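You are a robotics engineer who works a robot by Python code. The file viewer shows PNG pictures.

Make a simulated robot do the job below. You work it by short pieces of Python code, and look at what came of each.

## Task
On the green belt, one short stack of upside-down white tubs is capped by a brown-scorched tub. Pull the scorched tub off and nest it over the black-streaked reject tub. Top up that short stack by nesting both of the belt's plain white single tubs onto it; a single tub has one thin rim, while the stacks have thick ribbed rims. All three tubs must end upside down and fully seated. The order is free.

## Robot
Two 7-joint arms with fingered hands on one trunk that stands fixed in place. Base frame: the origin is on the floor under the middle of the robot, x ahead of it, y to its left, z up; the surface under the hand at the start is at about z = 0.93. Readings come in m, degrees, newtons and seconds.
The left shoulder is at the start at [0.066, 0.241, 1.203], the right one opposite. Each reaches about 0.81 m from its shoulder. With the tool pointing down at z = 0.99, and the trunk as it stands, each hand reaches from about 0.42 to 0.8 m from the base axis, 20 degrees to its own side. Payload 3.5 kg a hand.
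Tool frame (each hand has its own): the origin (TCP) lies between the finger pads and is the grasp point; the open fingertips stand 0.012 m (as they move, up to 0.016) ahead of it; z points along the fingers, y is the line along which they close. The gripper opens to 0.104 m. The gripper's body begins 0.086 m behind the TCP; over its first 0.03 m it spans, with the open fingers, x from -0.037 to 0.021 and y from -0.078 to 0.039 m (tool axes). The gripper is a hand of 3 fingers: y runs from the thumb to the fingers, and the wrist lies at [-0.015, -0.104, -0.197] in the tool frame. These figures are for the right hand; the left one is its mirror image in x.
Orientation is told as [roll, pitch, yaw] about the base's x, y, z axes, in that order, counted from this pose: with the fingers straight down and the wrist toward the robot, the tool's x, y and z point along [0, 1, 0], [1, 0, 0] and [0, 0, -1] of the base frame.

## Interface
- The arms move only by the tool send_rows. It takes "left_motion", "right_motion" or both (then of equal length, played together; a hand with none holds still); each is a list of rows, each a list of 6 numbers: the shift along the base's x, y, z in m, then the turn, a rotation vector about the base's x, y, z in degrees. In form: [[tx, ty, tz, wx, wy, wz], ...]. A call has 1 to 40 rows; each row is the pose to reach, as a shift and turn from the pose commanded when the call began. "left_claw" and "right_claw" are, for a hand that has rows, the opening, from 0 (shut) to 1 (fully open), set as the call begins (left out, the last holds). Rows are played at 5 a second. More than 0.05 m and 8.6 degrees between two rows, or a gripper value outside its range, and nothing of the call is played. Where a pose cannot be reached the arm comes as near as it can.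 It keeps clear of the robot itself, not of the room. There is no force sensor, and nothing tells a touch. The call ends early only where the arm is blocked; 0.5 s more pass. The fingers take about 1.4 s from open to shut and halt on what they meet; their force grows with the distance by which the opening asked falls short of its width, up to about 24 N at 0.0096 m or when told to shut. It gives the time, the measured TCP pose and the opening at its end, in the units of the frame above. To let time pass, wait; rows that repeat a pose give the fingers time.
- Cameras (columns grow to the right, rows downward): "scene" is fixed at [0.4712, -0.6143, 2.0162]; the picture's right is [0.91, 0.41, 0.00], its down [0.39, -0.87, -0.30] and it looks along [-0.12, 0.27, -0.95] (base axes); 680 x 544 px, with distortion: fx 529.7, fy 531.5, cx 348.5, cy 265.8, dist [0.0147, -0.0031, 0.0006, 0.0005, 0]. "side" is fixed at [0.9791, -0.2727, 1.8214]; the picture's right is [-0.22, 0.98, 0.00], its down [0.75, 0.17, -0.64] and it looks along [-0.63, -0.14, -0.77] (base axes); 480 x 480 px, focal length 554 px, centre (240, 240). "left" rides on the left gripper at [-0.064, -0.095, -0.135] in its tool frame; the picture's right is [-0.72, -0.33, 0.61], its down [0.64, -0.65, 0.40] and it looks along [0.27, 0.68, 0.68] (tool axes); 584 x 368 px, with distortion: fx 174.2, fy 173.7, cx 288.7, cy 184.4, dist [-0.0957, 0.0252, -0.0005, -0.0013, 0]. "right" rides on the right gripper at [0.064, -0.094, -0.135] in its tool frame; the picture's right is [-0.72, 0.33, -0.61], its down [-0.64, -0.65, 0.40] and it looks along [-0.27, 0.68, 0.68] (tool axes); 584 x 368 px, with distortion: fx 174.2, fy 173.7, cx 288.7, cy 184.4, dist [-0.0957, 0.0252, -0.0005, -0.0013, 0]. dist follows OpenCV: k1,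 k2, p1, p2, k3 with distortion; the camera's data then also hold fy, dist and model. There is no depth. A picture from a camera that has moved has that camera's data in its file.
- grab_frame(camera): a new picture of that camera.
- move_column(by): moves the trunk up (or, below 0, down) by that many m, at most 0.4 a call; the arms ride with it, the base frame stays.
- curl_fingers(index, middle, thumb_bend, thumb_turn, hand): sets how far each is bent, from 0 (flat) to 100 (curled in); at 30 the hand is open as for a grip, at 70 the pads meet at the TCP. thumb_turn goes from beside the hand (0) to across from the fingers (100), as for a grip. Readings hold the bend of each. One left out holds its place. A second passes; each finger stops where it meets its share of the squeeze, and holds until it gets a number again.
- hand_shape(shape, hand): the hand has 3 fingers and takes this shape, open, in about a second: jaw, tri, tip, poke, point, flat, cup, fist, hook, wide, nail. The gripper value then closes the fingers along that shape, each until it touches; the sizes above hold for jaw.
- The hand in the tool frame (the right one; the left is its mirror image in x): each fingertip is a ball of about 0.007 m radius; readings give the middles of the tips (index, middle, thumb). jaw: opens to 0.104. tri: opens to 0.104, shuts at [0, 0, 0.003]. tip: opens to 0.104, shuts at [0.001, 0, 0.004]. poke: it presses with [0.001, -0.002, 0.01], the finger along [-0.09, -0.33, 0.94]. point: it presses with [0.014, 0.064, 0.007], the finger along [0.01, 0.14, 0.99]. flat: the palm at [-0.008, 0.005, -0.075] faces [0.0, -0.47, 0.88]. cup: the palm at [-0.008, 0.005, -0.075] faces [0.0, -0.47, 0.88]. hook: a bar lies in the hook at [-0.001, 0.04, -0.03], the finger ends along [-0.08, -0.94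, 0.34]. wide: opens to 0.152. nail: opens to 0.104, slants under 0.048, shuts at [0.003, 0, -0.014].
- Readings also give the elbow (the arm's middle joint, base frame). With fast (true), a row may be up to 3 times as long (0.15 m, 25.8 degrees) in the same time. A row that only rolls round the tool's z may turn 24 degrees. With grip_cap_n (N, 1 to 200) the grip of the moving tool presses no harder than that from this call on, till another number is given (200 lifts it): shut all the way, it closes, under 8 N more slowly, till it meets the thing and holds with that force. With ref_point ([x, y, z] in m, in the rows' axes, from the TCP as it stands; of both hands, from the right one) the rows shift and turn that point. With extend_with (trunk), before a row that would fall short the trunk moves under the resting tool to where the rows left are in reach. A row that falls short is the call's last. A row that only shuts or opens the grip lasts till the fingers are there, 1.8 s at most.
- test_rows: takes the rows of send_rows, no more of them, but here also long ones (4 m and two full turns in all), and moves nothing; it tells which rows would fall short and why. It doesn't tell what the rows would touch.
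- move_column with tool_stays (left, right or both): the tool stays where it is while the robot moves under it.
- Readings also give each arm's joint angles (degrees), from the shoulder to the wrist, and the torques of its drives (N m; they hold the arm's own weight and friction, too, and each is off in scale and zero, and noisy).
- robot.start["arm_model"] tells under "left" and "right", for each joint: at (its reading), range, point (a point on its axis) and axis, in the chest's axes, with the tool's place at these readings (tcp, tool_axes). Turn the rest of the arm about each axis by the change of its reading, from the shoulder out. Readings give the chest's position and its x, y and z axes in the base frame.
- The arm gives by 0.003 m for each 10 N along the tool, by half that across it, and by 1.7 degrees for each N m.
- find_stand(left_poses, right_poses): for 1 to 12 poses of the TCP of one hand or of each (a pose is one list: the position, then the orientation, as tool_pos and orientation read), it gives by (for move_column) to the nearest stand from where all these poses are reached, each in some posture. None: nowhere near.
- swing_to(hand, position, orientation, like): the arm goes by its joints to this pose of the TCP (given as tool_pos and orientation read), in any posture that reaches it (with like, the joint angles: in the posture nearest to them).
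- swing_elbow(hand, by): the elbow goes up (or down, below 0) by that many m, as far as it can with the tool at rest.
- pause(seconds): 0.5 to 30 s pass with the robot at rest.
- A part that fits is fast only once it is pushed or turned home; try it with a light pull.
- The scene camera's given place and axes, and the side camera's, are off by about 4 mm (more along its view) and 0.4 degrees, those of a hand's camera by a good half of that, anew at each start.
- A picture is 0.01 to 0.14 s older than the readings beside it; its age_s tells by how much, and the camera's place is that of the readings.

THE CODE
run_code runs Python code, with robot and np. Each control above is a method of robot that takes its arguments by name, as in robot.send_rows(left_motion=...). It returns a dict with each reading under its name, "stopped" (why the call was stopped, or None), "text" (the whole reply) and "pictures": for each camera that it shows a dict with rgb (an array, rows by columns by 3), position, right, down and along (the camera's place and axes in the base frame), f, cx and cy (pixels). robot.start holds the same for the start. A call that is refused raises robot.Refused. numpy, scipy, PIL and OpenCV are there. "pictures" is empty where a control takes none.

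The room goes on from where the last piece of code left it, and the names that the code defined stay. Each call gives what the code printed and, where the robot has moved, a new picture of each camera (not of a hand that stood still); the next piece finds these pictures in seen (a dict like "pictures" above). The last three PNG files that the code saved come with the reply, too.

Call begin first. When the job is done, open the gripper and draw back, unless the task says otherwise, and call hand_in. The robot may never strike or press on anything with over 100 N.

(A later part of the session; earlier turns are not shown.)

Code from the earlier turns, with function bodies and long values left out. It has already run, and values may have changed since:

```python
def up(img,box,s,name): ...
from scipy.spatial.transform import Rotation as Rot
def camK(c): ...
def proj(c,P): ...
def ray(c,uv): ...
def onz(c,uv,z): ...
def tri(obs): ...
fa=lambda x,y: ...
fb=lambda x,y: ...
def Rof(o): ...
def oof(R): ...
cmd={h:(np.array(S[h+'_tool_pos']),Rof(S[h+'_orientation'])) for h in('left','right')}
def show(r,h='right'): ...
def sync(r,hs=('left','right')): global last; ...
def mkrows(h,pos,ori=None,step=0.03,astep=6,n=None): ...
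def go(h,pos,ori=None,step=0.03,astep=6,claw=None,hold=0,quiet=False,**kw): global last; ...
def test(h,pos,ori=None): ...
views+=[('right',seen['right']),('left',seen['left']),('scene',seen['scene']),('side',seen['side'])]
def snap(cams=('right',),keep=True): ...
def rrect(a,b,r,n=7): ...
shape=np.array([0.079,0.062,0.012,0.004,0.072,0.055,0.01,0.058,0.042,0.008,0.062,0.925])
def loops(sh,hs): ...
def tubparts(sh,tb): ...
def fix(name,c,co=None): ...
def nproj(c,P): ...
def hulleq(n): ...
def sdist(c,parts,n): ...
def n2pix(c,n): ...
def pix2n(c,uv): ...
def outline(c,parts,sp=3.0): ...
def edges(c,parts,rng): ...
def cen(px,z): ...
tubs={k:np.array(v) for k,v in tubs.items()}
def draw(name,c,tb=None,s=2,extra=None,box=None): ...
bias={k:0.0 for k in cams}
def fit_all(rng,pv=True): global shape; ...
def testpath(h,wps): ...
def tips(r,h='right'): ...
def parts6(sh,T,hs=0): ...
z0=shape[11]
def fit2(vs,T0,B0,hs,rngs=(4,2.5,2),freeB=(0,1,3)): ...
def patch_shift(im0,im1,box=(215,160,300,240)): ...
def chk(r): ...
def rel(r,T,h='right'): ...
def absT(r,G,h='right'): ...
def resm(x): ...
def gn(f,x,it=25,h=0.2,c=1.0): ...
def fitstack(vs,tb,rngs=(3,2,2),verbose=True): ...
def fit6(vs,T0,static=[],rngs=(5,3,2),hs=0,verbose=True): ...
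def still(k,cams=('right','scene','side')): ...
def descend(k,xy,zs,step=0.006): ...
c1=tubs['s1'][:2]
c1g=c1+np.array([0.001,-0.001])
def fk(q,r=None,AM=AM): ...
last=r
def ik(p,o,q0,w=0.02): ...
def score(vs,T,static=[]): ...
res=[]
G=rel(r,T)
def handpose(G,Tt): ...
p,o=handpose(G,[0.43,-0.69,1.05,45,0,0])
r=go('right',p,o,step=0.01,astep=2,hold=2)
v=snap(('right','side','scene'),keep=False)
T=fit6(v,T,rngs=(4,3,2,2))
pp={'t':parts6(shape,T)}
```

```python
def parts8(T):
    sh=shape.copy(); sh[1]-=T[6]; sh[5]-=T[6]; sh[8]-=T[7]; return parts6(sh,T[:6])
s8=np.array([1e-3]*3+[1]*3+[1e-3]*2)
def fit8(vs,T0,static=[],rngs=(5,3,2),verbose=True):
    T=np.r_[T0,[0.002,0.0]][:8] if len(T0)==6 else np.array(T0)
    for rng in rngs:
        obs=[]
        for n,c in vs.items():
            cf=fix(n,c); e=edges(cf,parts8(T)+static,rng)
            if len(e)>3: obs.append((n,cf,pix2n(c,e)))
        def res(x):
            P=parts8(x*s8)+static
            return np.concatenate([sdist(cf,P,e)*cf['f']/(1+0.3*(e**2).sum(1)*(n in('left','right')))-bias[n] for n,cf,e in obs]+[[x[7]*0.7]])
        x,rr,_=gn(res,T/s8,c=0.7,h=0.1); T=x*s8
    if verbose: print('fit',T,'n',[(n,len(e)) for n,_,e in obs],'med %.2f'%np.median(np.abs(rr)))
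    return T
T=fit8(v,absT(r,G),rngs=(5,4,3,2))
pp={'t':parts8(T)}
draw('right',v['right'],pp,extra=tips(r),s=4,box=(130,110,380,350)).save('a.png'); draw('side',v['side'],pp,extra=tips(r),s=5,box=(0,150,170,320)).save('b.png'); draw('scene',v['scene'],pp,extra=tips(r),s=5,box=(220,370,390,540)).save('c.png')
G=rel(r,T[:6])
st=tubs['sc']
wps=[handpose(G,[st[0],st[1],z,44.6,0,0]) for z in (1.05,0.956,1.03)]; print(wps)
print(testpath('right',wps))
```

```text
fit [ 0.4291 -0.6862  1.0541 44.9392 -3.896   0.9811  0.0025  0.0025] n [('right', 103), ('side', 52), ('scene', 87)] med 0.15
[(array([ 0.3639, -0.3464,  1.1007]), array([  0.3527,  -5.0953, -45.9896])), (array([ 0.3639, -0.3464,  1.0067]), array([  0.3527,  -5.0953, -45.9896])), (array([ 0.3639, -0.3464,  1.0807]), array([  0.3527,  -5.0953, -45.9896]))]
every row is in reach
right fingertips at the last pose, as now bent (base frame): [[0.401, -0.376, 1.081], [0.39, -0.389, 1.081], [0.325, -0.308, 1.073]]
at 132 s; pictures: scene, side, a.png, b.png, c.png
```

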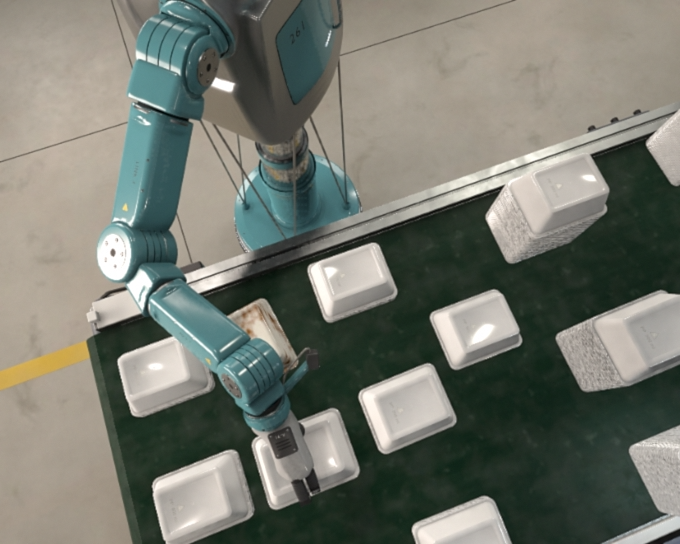

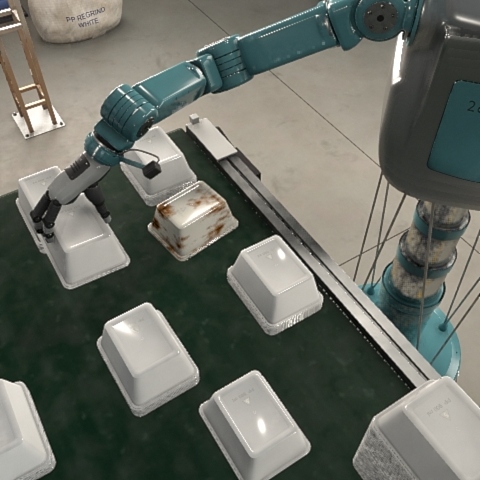

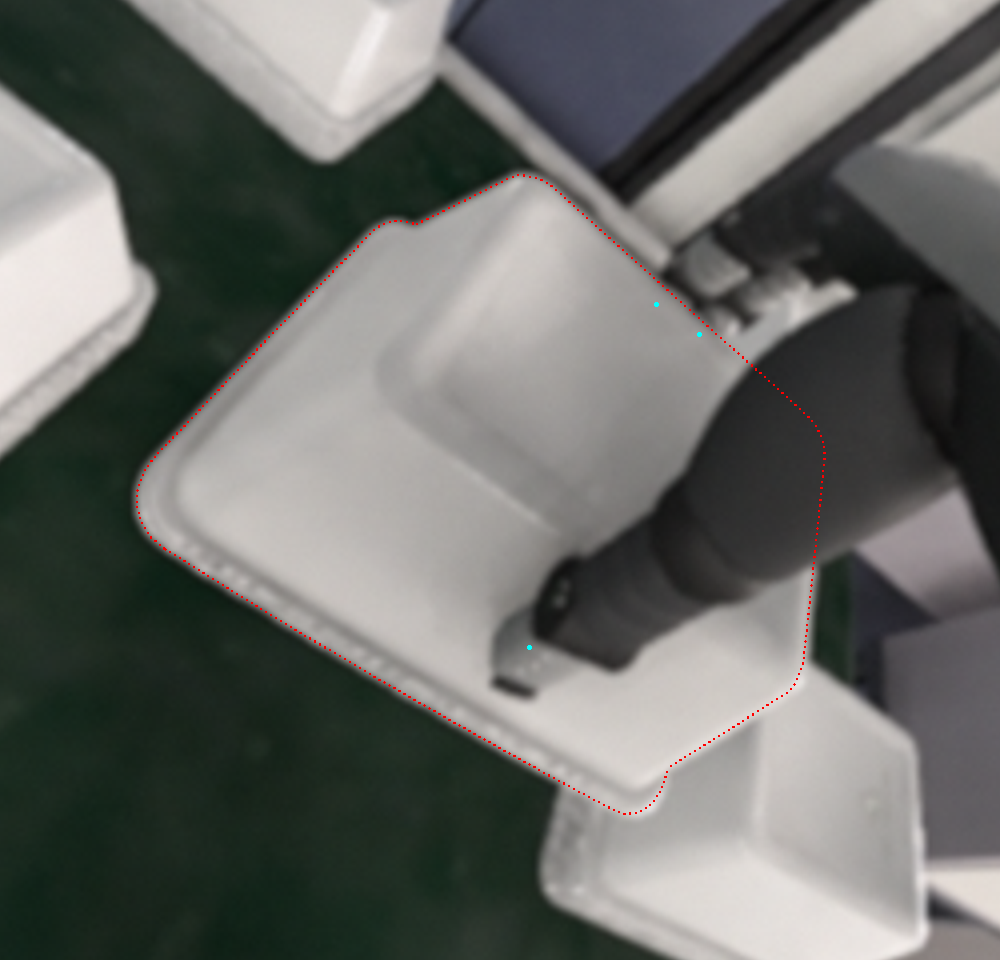

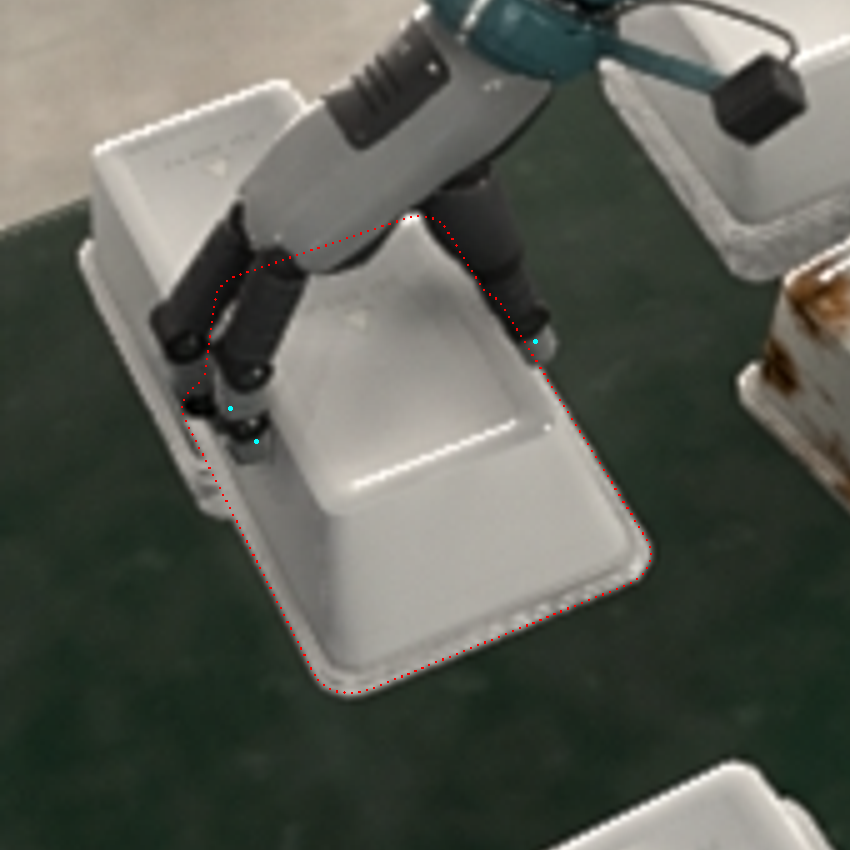

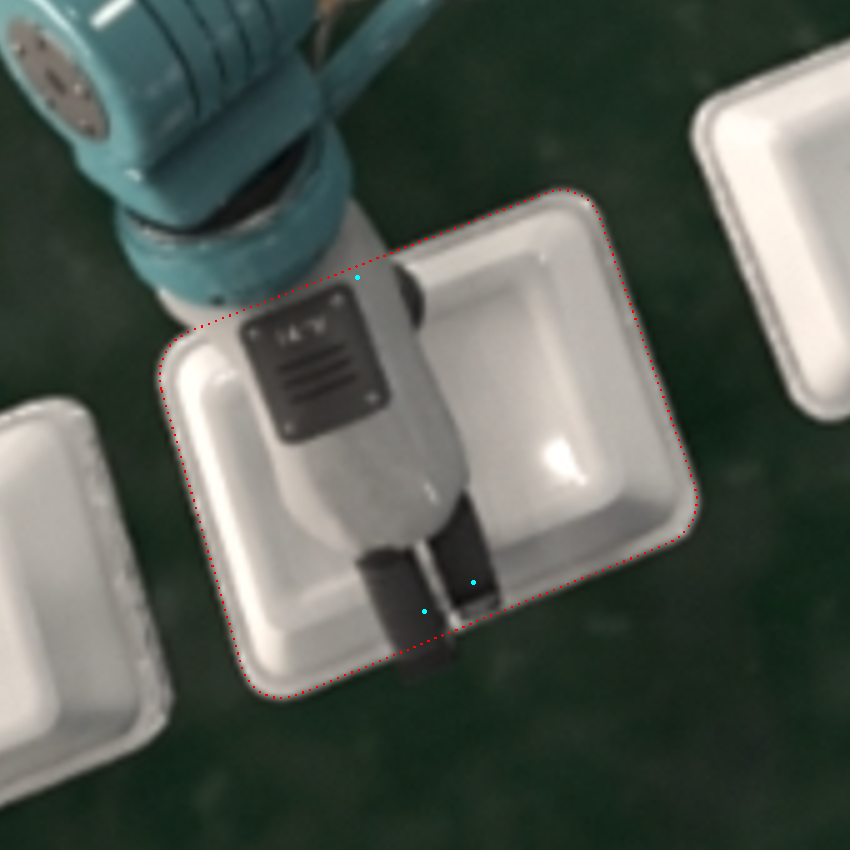

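```python
sq=T[6:]
r=go('right',*wps[0],step=0.015,astep=2,hold=2)
v=snap(('right','side','scene'),keep=False)
base=tubparts(shape,tubs['sc'])
T=np.r_[absT(r,G),sq]; print(T)
pp={'t':parts8(T)+base}
draw('right',v['right'],pp,extra=tips(r),s=4,box=(130,110,380,350)).save('a.png'); draw('side',v['side'],pp,extra=tips(r),s=5,box=(190,180,360,350)).save('b.png'); draw('scene',v['scene'],pp,extra=tips(r),s=5,box=(270,190,440,360)).save('c.png')
```

```text
t 137.4 stop None right [0.3629, -0.3468, 1.102] [0.4, -5.4, -46.0] w 0.0889 bend [39.0, 38.0, 33.0, 98.0] 
  q [21.6, 58.4, -28.5, 142.0, 20.9, -115.4, 89.0] tau [8.79, 7.65, 6.02, 1.74, -0.7, 0.08, 0.0] elb [0.1146, -0.4878, 1.2078]
[ 0.3626 -0.3441  1.0513 44.594  -0.3051 -0.0439  0.0025  0.0025]
at 137 s; pictures: scene, right, side, a.png, b.png, c.png
```

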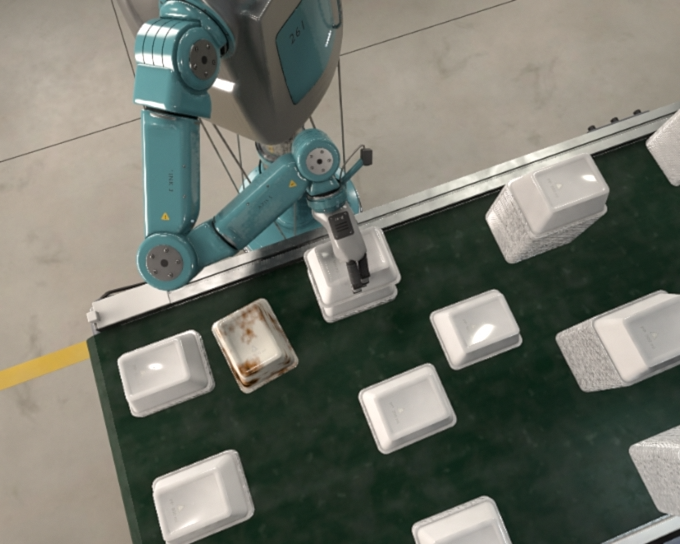

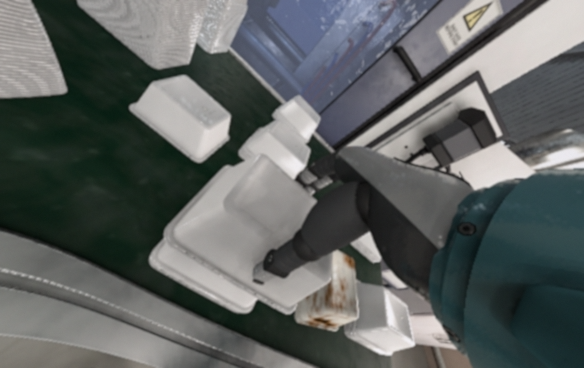

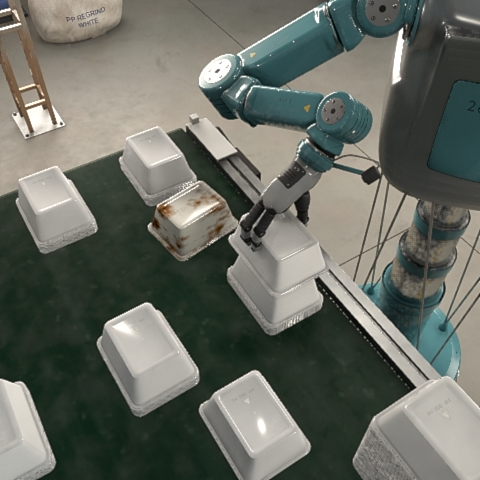

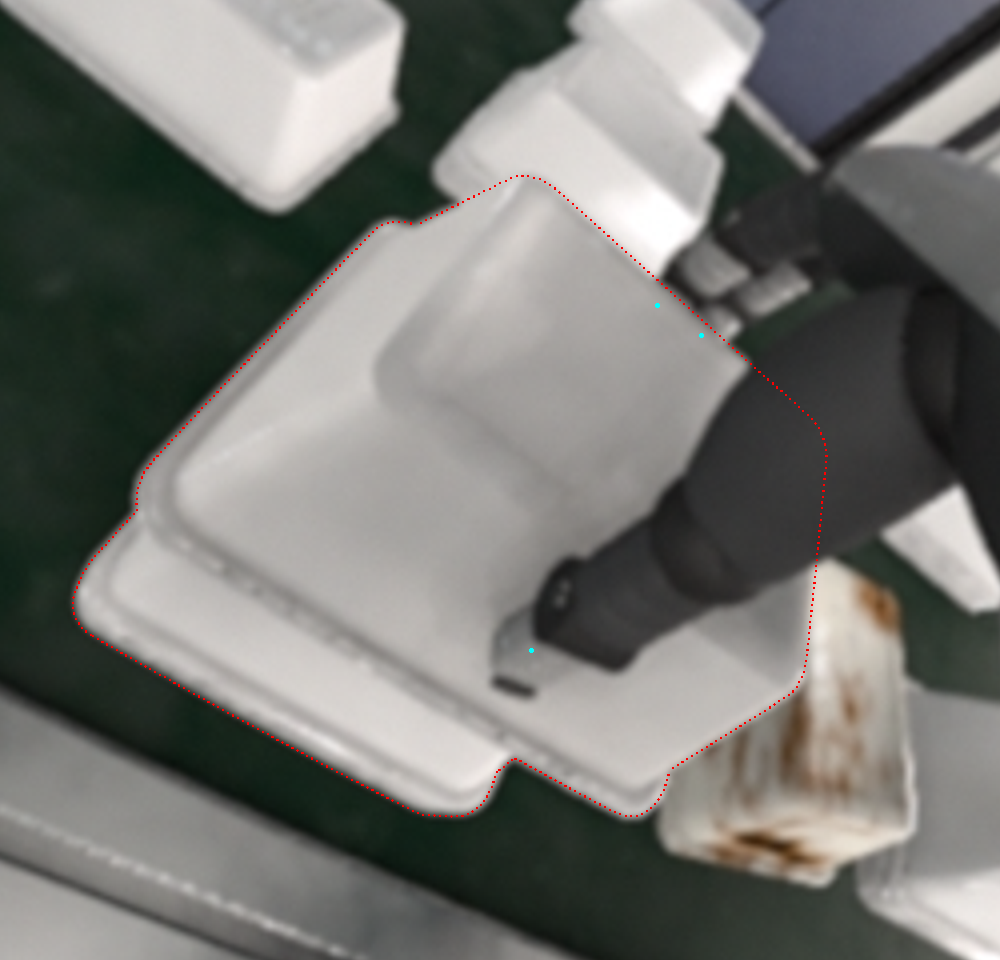

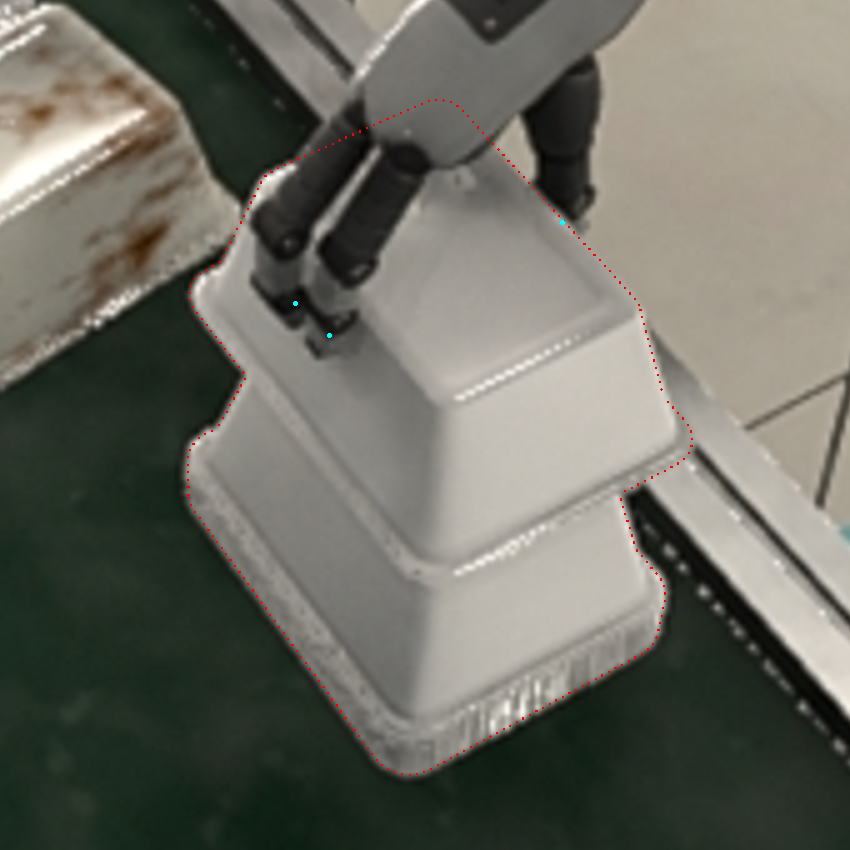

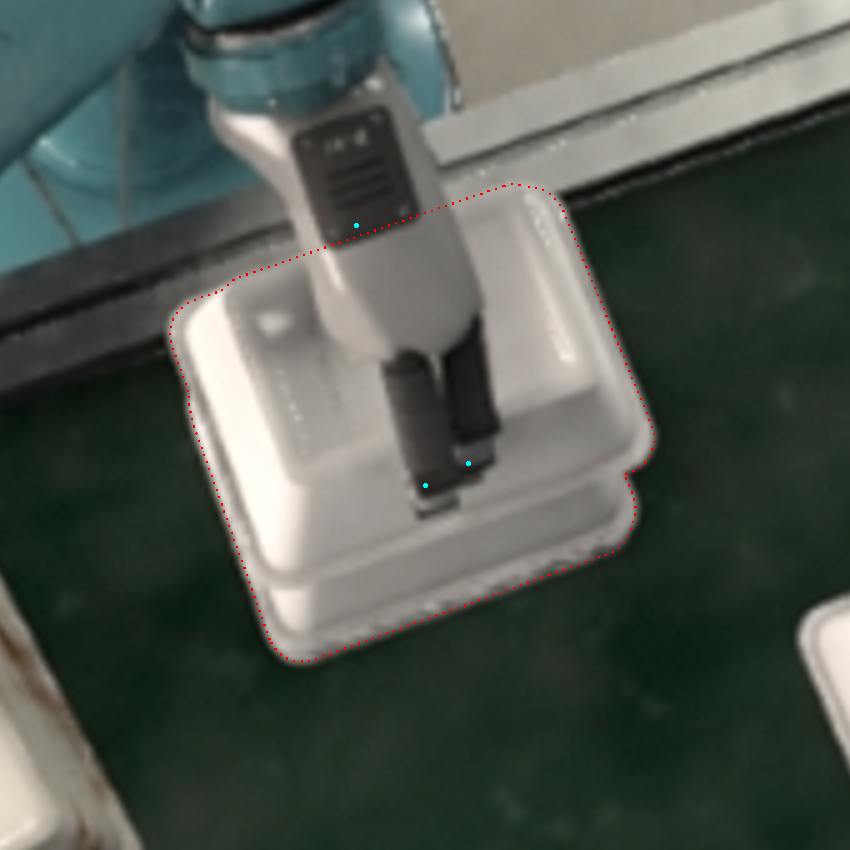

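```python
def lower_on(k,zs,yaw):
    st=tubs[k]; base=tubparts(shape,st)
    for z,stp in zs:
        v=snap(('scene','side'),keep=False); P=parts8(np.r_[absT(last,G),sq])+base; q=[]
        for n,c in v.items():
            cf=fix(n,c); e=edges(cf,P,3)
            rr=sdist(cf,P,pix2n(cf,e))*cf['f']-bias[n] if len(e) else np.array([9.])
            q.append((len(e),round(float(np.percentile(np.abs(rr),75)),2)))
        if min(n for n,_ in q)<30 or max(x for _,x in q)>1.5: print('MISMATCH',q); return False
        p,o=handpose(G,[st[0]+0.0005,st[1],z,yaw,0,0])
        r=go('right',p,o,step=stp,hold=1,quiet=True); err=np.array(r['right_tool_pos'])-p
        print(z,q,err,r['right_width'],r['right_joint torques'])
        if np.linalg.norm(err)>0.004: print('OFF'); return False
    return True
ok=lower_on('sc',[(1.03,0.007),(1.015,0.005),(0.995,0.005),(0.978,0.004),(0.967,0.003),(0.959,0.002)],44.6); print(ok)
r=last
v=snap(('right','side','scene'),keep=False)
pp={'t':np.array([*tubs['sc'][:3],0.0277])}
draw('right',v['right'],pp,extra=tips(r),s=4,box=(130,110,380,350)).save('a.png'); draw('side',v['side'],pp,extra=tips(r),s=5,box=(190,180,360,350)).save('b.png')
```

```text
1.03 [(69, 0.3), (65, 0.2)] [-0.0007  0.0007  0.0002] 0.0889 [10.13, 7.31, 5.88, 2.71, -0.67, -0.1, -0.01]
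1.015 [(69, 0.3), (65, 0.23)] [ 0.0009 -0.0009 -0.0005] 0.0889 [8.54, 7.46, 5.6, 2.39, -0.91, 0.03, 0.11]
0.995 [(68, 0.33), (70, 0.24)] [ 0.0002 -0.0001 -0.0017] 0.0889 [8.39, 7.17, 5.61, 2.58, -0.92, 0.06, 0.1]
0.978 [(67, 0.35), (62, 0.22)] [-0.0004  0.0002 -0.0007] 0.0888 [8.41, 6.82, 5.66, 3.01, -0.96, -0.02, 0.1]
0.967 [(67, 0.57), (59, 0.21)] [-0.0003  0.0008  0.0003] 0.0888 [8.96, 6.69, 5.3, 3.36, -0.68, -0.13, 0.03]
0.959 [(77, 0.35), (59, 0.33)] [-0.0009  0.0001  0.0001] 0.0888 [7.28, 6.6, 4.85, 2.47, -0.7, 0.04, 0.06]
True
at 145 s; pictures: scene, right, side, a.png, b.png
```

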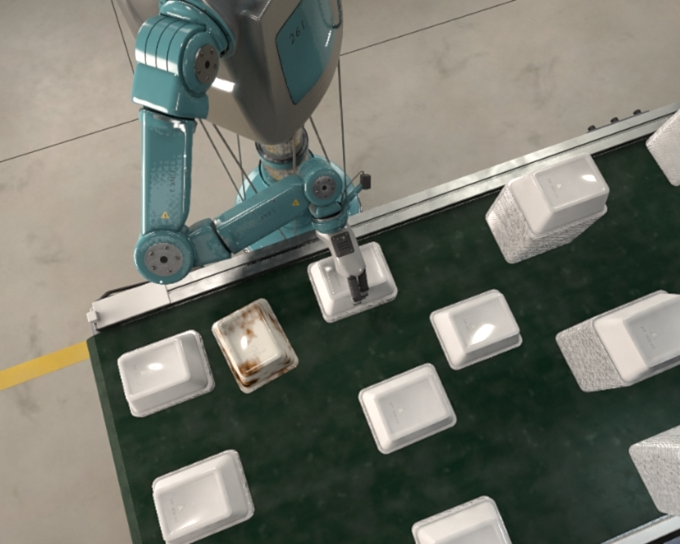

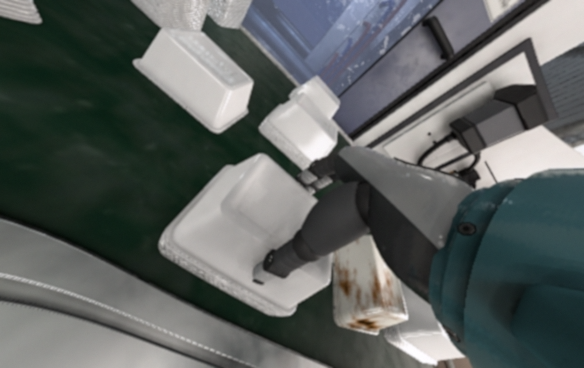

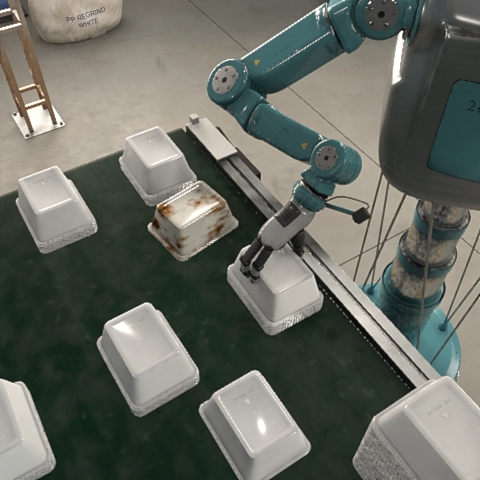

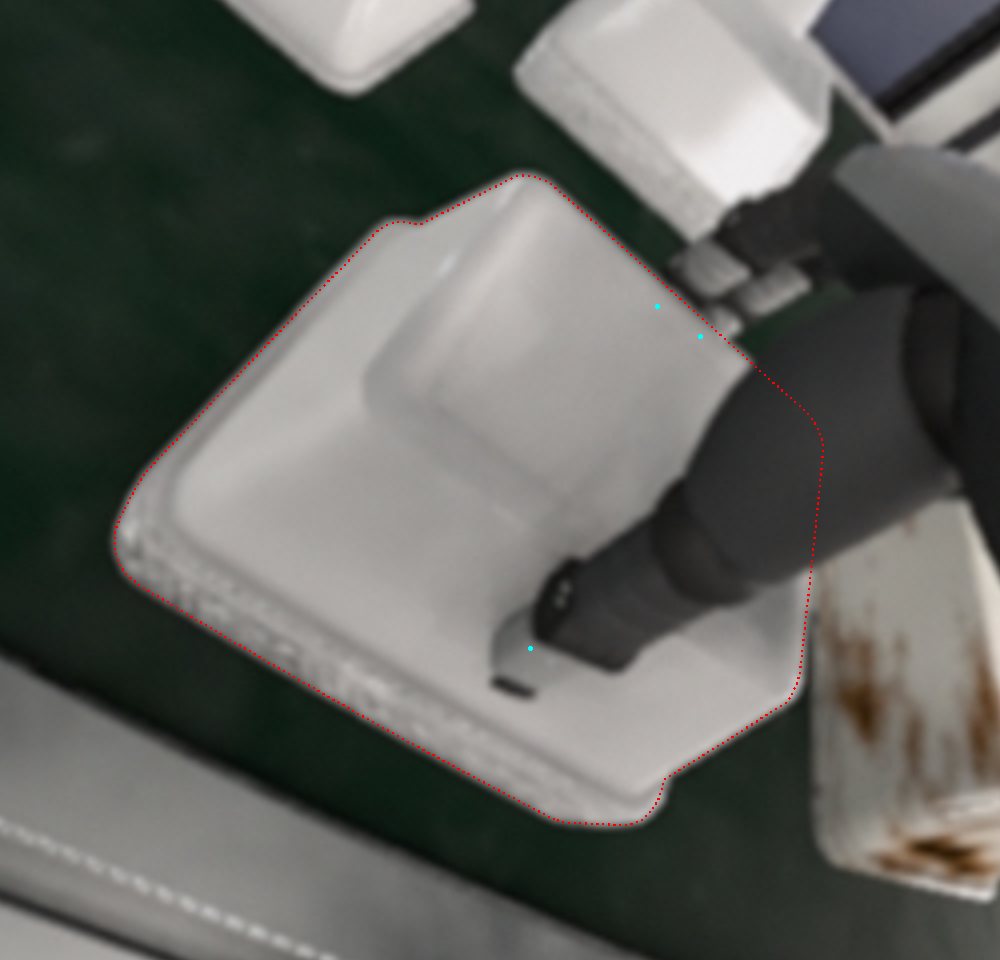

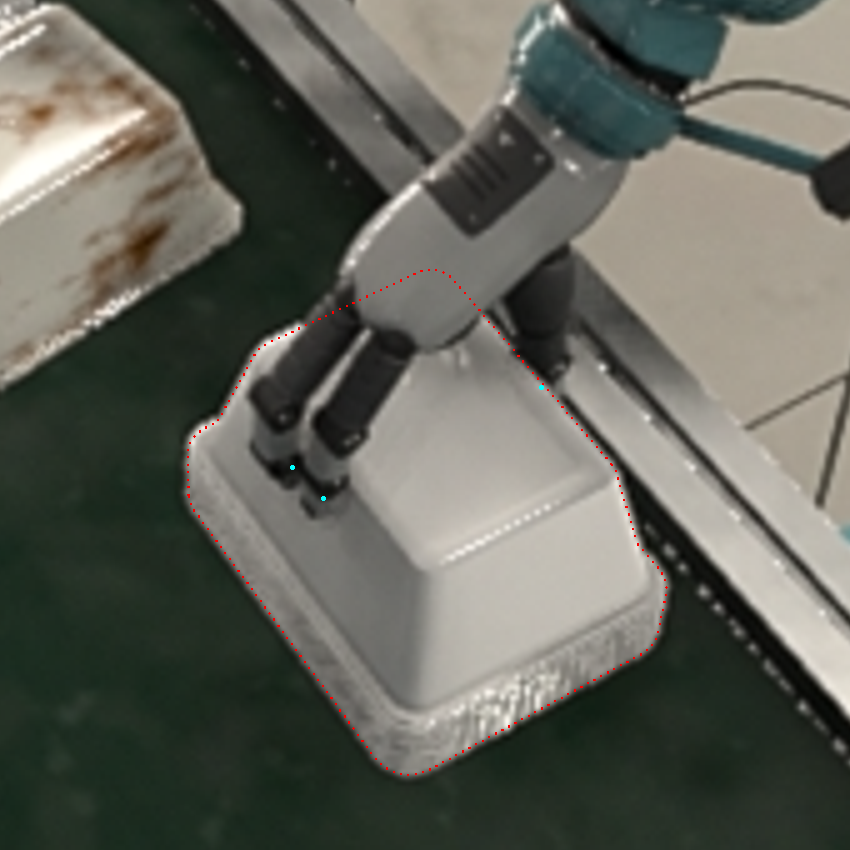

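```python
r=robot.send_rows(right_motion=[[0]*6],right_claw=0.8); show(r)
p=cmd['right'][0].copy()
r=go('right',p+[0,0,0.05],step=0.008,quiet=True)
r=go('right',[0.42,-0.47,1.11],[0,0,-15],step=0.02,astep=5,hold=2)
v=snap(('right','side','scene'),keep=False)
tubs['sc']=fitstack(v,[*tubs['sc'][:3],0.0277])
for k in ('rej','s2','A','B','C'): print(k,tubs[k]); fitstack(v,tubs[k])
del tubs['s1']
c2=tubs['s2'][:2]; c2g=c2+np.array([0.001,-0.001]); a=tubs['sc'][:2]
print(testpath('right',[([*c2g,1.10],[0,0,-45]),([*c2g,0.97],[0,0,-45]),([*c2g,1.11],[0,0,-45]),([*a,1.11],[0,-5,-45.4]),([*a,1.0],[0,-5,-45.4]),([*a,1.08],[0,-5,-45.4])]))
draw('right',v['right'],s=2).save('a.png')
```

```text
t 146.9 stop None right [0.3639, -0.3455, 1.0095] [0.4, -5.3, -45.9] w 0.1177 bend [24.0, 25.0, 0.0, 99.0] 
  q [11.3, 56.2, -35.5, 132.9, 7.4, -101.5, 92.9] tau [8.86, 7.28, 5.49, 3.02, -0.81, -0.05, 0.07] elb [0.086, -0.4802, 1.1806]
t 150.8 stop None right [0.4203, -0.4682, 1.111] [-0.1, -0.1, -15.0] w 0.1177 bend [24.0, 25.0, 0.0, 99.0] 
  q [3.6, 97.1, -16.5, 115.7, 58.6, -47.8, 55.6] tau [9.69, 12.27, 7.6, 0.06, -0.49, 0.24, 0.09] elb [0.0612, -0.5379, 1.3883]
stack [ 0.3641 -0.3439 44.6752  0.0276] [('right', 170), ('side', 69), ('scene', 51)] med 0.10
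rej [  0.2359  -0.5431 -35.9604   0.0037]
stack [  0.2353  -0.5434 -36.0303   0.0037] [('right', 47), ('side', 40), ('scene', 77)] med 0.12
s2 [ 0.6358 -0.3252 44.9902  0.    ]
stack [ 0.6357 -0.325  44.9887 -0.0001] [('right', 93), ('side', 92), ('scene', 88)] med 0.09
A [ 0.5651 -0.5306 46.074   0.0237]
stack [ 0.5651 -0.5304 46.0944  0.0238] [('right', 78), ('side', 105), ('scene', 95)] med 0.15
B [ 0.1045 -0.666  45.0422  0.0233]
stack [ 0.104  -0.666  45.0833  0.0219] [('side', 28), ('scene', 95)] med 0.11
C [ 0.282  -0.8357 44.9977  0.0238]
stack [ 0.2822 -0.8356 45.0088  0.0236] [('right', 48), ('side', 61), ('scene', 88)] med 0.14
every row is in reach
right fingertips at the last pose, as now bent (base frame): [[0.415, -0.387, 1.086], [0.404, -0.4, 1.087], [0.316, -0.296, 1.077]]
at 151 s; pictures: scene, right, side, a.png
```

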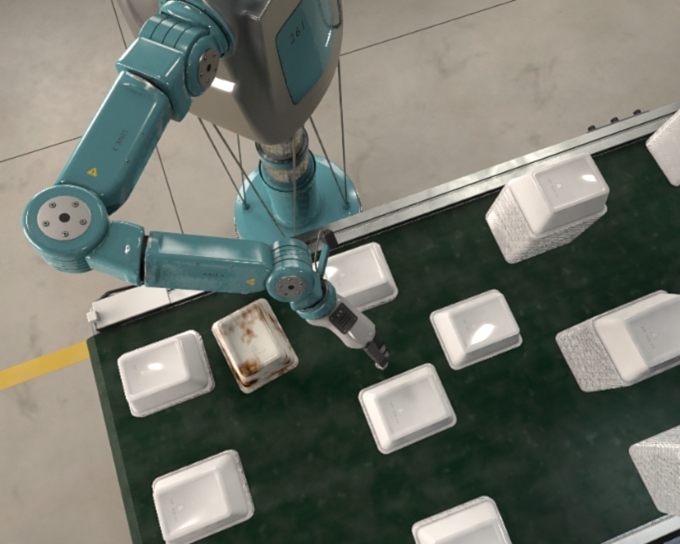

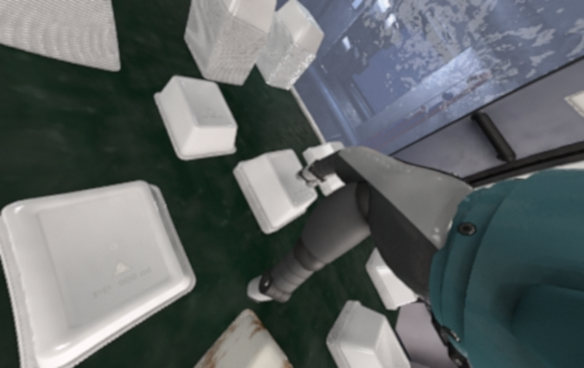

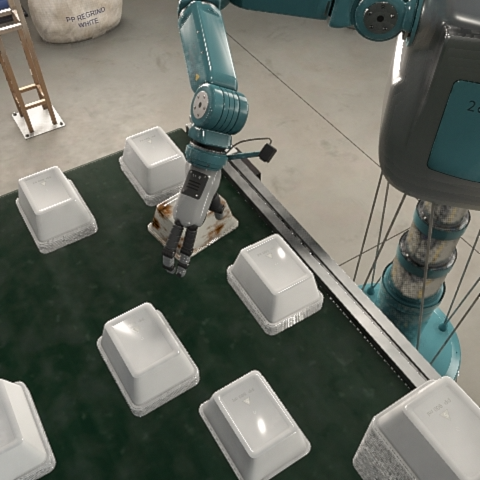

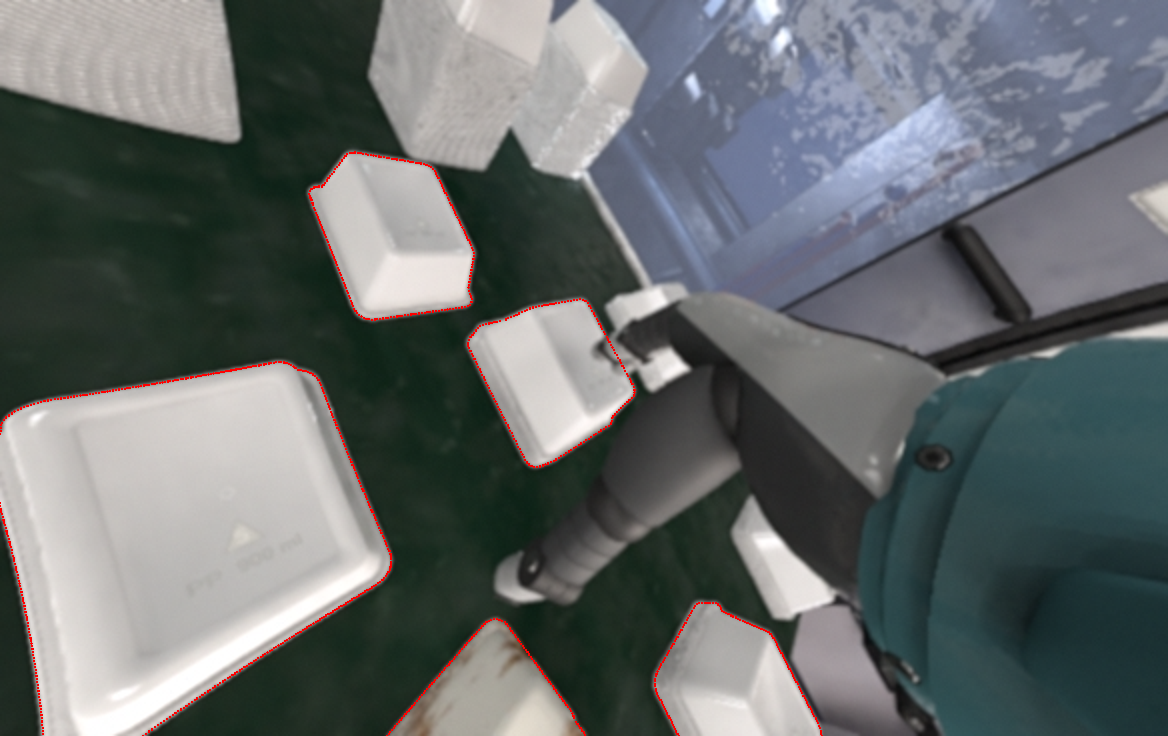

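```python
cs=fix('scene',v['scene'])
# bottom corner of tall stacks (the -y_long, -x corner) from the scene picture
for nm,px in (('T1',[(487,216),(511,262)]),('T2',[(556,336),(586,391)])):
    P=onz(cs,px,z0); m=P.mean(0); ctr=m[:2]+0.077*np.array([0.707,0.707]); 
    best=None
    for hs in np.arange(0.08,0.26,0.02):
        try: x=fitstack([('scene',v['scene']),('side',v['side']),views[2],views[4],views[9],views[12]],[*ctr,45,hs],rngs=(6,3,2),verbose=False)
        except Exception as e: continue
        s_=0
        for n,c in [('scene',v['scene']),('side',v['side']),views[2],views[4],views[9],views[12]]:
            cf=fix(n,c); e=edges(cf,tubparts(shape,x),2)
            if len(e): s_+=np.exp(-((sdist(cf,tubparts(shape,x),pix2n(cf,e))*cf['f']-bias[n])/0.6)**2).sum()
        if best is None or s_>best[0]: best=(s_,x)
    print(nm,best); tubs[nm]=best[1]
draw('scene',v['scene'],s=2).save('a.png'); draw(*views[4],s=2).save('b.png')
for yaw in (-45,):
    Rh=Rof([0,0,yaw]); cam=np.array([*c2g,0.97])+Rh@np.array([0.064,-0.094,-0.135]); wr=np.array([*c2g,0.97])+Rh@np.array([-0.015,-0.104,-0.197])
    for nm in ('T1','T2'):
        t=tubs[nm]; c_,s_=np.cos(np.radians(t[2])),np.sin(np.radians(t[2]))
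        for lab,p in (('cam',cam),('wrist',wr),('tcp',np.array([*c2g,0.97]))):
            d=p[:2]-t[:2]; l=np.array([d@[c_,s_],d@[-s_,c_]]); print(nm,lab,p,l,'gap',np.linalg.norm(np.maximum(np.abs(l)-[0.08,0.063],0)),'top',z0+t[3]+0.066)
```

```text
T1 (np.float64(351.40298365589547), array([ 0.6641, -0.0659, 44.7786,  0.1562]))
T2 (np.float64(245.0500855679089), array([ 0.8872, -0.2573, 46.1407,  0.1565]))
T1 cam [ 0.6155 -0.2144  1.105 ] [-0.1391 -0.0713] gap 0.05963406654690696 top 1.1525425505684463
T1 wrist [ 0.5526 -0.2632  1.167 ] [-0.2181 -0.0616] gap 0.13809687263132092 top 1.1525425505684463
T1 tcp [ 0.6368 -0.3262  0.97  ] [-0.2027 -0.1655] gap 0.15988219276842974 top 1.1525425505684463
T2 cam [ 0.6155 -0.2144  1.105 ] [-0.1574  0.2256] gap 0.18005374698745832 top 1.152778964382819
T2 wrist [ 0.5526 -0.2632  1.167 ] [-0.2362  0.2372] gap 0.2339110102783867 top 1.152778964382819
T2 tcp [ 0.6368 -0.3262  0.97  ] [-0.2232  0.1329] gap 0.15936629490163504 top 1.152778964382819
at 151 s; pictures: a.png, b.png
```

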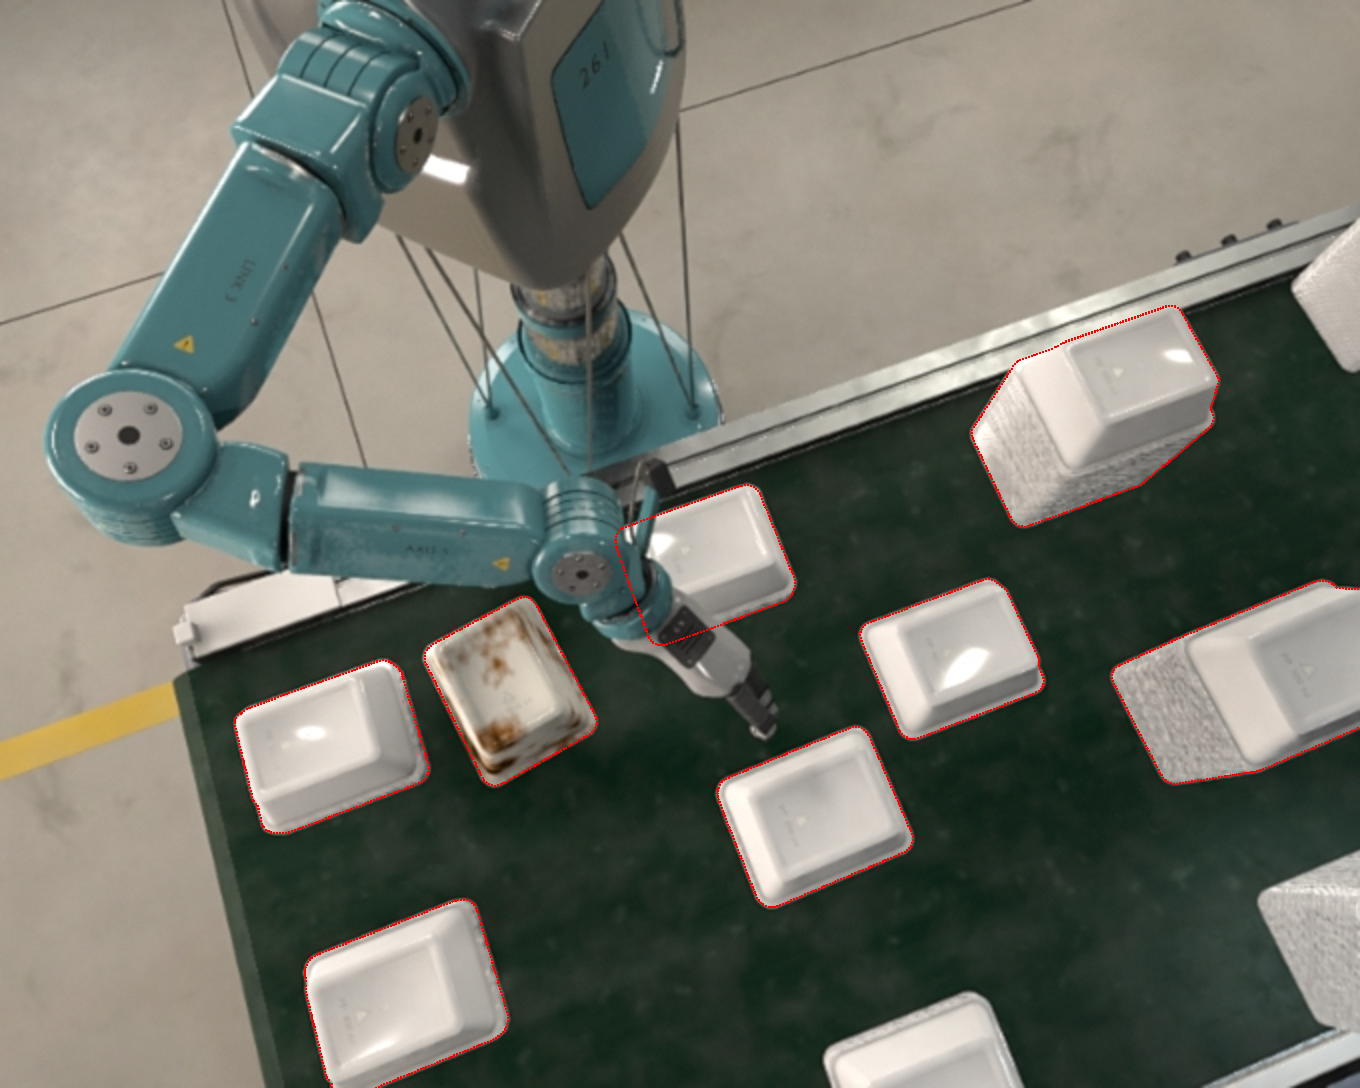

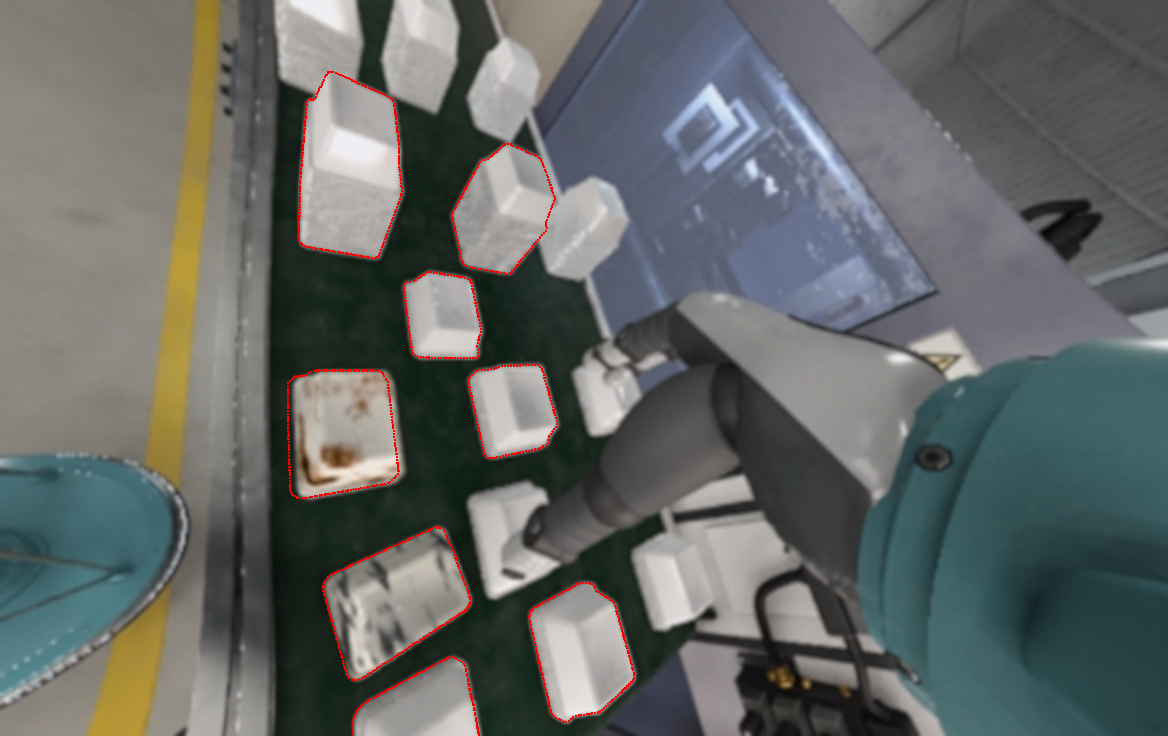

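```python
r=go('right',[*c2g,1.10],[0,0,-45],step=0.02,astep=4,hold=1)
r=go('right',[*c2g,1.05],[0,0,-45],step=0.012,hold=2)
t=testpath('right',[([*c2g,0.97],[0,0,-45]),([*c2g,1.11],[0,0,-45]),([*a,1.11],[0,-5,-45.4]),([*a,1.0],[0,-5,-45.4]),([*a,1.08],[0,-5,-45.4])]); print(t)
if 'every row' in t:
    ok=descend('s2',c2g,[1.035,1.02,1.008,0.996,0.984,0.971]); print(ok); show(last)
```

```text
t 154.2 stop None right [0.637, -0.3258, 1.1001] [0.1, -0.1, -45.1] w 0.1177 bend [24.0, 25.0, 0.0, 99.0] 
  q [62.0, 22.8, -38.4, 64.3, 12.7, -90.4, 61.0] tau [21.76, 2.5, 4.65, 3.84, -0.57, 0.35, 0.08] elb [0.2886, -0.3399, 1.231]
t 155.8 stop None right [0.6369, -0.3264, 1.0491] [0.0, -0.2, -45.1] w 0.1177 bend [24.0, 25.0, 0.0, 99.0] 
  q [58.0, 21.7, -39.0, 60.4, 10.7, -83.8, 63.0] tau [21.19, 1.73, 4.49, 3.77, -0.63, 0.12, 0.06] elb [0.2874, -0.3366, 1.2143]
every row is in reach
right fingertips at the last pose, as now bent (base frame): [[0.415, -0.387, 1.086], [0.404, -0.4, 1.087], [0.316, -0.296, 1.077]]
  still s2 True [('right', 110, 139, 0.58), ('scene', 58, 88, 0.15), ('side', 67, 112, 0.1)]
1.035 [-0.0006 -0.0007 -0.0003] [0.0, -0.2, -45.1] [21.25, 2.58, 4.35, 3.6, -0.61, 0.29, -0.02]
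  still s2 True [('right', 115, 146, 0.27), ('scene', 59, 88, 0.13), ('side', 62, 112, 0.11)]
1.02 [-0.0005  0.0001  0.0009] [0.0, -0.2, -45.1] [21.39, 2.07, 4.09, 4.0, -0.72, 0.31, 0.12]
  still s2 True [('right', 119, 152, 1.11), ('scene', 63, 88, 0.14), ('side', 66, 112, 0.12)]
1.008 [ 0.      0.0005 -0.0017] [0.0, -0.2, -45.1] [22.51, 2.41, 4.4, 3.6, -0.55, 0.32, -0.01]
  still s2 True [('right', 130, 157, 1.03), ('scene', 67, 88, 0.16), ('side', 64, 112, 0.12)]
0.996 [-0.0003  0.0009  0.0004] [0.0, -0.2, -45.1] [21.47, 1.63, 4.04, 3.67, -0.7, 0.27, 0.07]
  still s2 True [('right', 141, 165, 0.68), ('scene', 67, 88, 0.12), ('side', 66, 112, 0.12)]
0.984 [-0.0011 -0.     -0.0017] [0.0, -0.2, -45.1] [21.42, 2.07, 3.81, 4.07, -0.72, 0.09, 0.12]
  still s2 True [('right', 141, 170, 0.95), ('scene', 69, 88, 0.13), ('side', 63, 112, 0.12)]
0.971 [ 0.0002 -0.0004 -0.0007] [0.0, -0.2, -45.1] [21.22, 1.65, 3.63, 4.03, -0.65, 0.12, 0.09]
  still s2 True [('right', 139, 180, 0.7), ('scene', 70, 88, 0.12), ('side', 67, 112, 0.15)]
True
t 161.8 stop None right [0.637, -0.3266, 0.9703] [0.0, -0.2, -45.1] w 0.1177 bend [24.0, 25.0, 0.0, 99.0] 
  q [54.4, 17.8, -39.9, 48.7, 7.2, -71.4, 65.9] tau [21.22, 1.65, 3.63, 4.03, -0.65, 0.12, 0.09] elb [0.2782, -0.3128, 1.1938]
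at 162 s; pictures: scene, right, side
```

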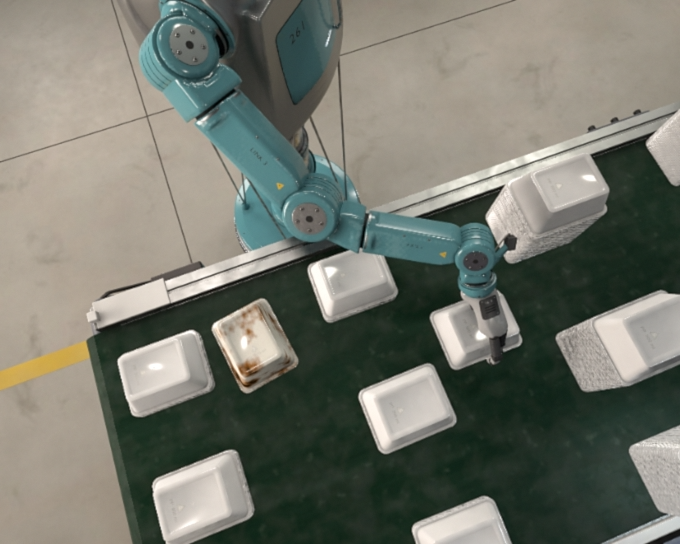

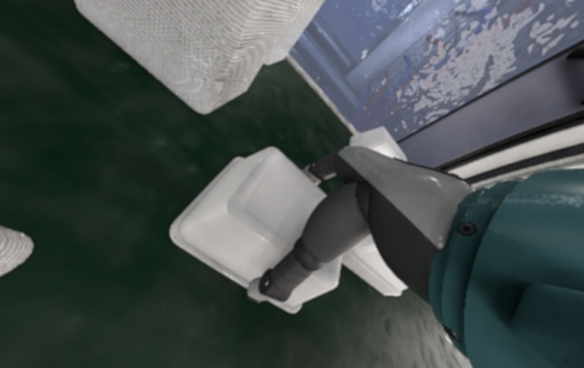

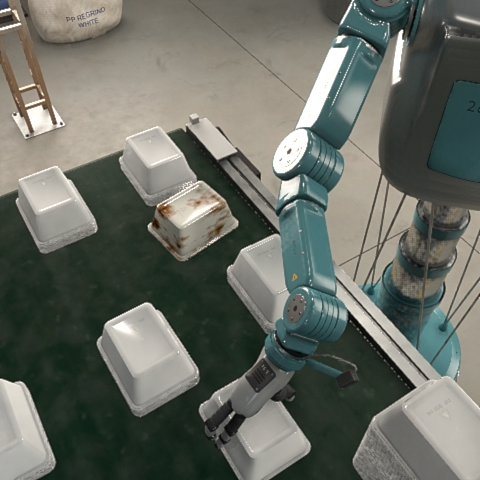

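```python
r=robot.send_rows(right_motion=[[0]*6]*2,right_claw=0.4,grip_cap_n=6); show(r); print(r['right_fingertips'])
r=robot.pause(seconds=0.7); print(r['right_width'],r['right_fingertips'])
if 0.083<r['right_width']<0.102:
    for z in (0.979,0.99,1.005,1.04):
        r=go('right',[*c2g,z],step=0.004 if z<1.01 else 0.008,hold=1,quiet=True); print(r['right_tool_pos'],r['right_width'],r['right_bend'],r['right_fingertips'])
    v=snap(('right','side','scene'),keep=False)
    T=fit8(v,np.r_[absT(r,G),sq],rngs=(6,4,3,2)); print('depth of tips',T[2]+shape[10]-tips(r)[:,2])
    pp={'t':parts8(T)}
    draw('right',v['right'],pp,extra=tips(r),s=4,box=(130,110,380,350)).save('a.png'); draw('side',v['side'],pp,extra=tips(r),s=5,box=(170,310,340,480)).save('b.png'); draw('scene',v['scene'],pp,extra=tips(r),s=5,box=(400,240,570,410)).save('c.png')
```

```text
t 163.1 stop None right [0.6367, -0.3252, 0.9705] [0.1, -0.3, -45.1] w 0.0925 bend [35.0, 35.0, 34.0, 98.0] 
  q [54.4, 17.9, -40.0, 48.9, 7.1, -71.4, 65.9] tau [20.92, 3.09, 3.7, 2.8, -0.59, 0.24, -0.02] elb [0.278, -0.3201, 1.1969]
[[0.0058, 0.0529, 0.0037], [-0.0114, 0.0527, 0.0034], [0.0006, -0.0573, 0.0023]]
0.0901 [[0.0061, 0.0501, 0.0045], [-0.0113, 0.0509, 0.0034], [0.0006, -0.0573, 0.0023]]
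[0.6364, -0.3261, 0.9784] 0.0892 [38.0, 38.0, 33.0, 98.0] [[0.0064, 0.0486, 0.0035], [-0.0105, 0.0486, 0.0044], [0.0001, -0.0554, 0.0029]]
[0.635, -0.326, 0.9896] 0.0891 [38.0, 38.0, 33.0, 98.0] [[0.0062, 0.048, 0.0042], [-0.0105, 0.0486, 0.0044], [0.0001, -0.0554, 0.0029]]
[0.6376, -0.3259, 1.0056] 0.0866 [39.0, 38.0, 34.0, 98.0] [[0.006, 0.047, 0.0041], [-0.0105, 0.0484, 0.0038], [-0.0015, -0.0551, 0.0036]]
[0.6372, -0.3254, 1.0403] 0.0604 [47.0, 47.0, 47.0, 99.0] [[0.006, 0.0371, 0.0036], [-0.0111, 0.0372, 0.0037], [0.0001, -0.0384, 0.0031]]
fit [ 0.6357 -0.3252  0.9635 48.3544  8.0962  3.2885  0.003  -0.    ] n [('right', 26), ('scene', 40)] med 0.14
depth of tips [-0.0075 -0.0074 -0.0078]
at 169 s; pictures: scene, right, side, a.png, b.png, c.png
```

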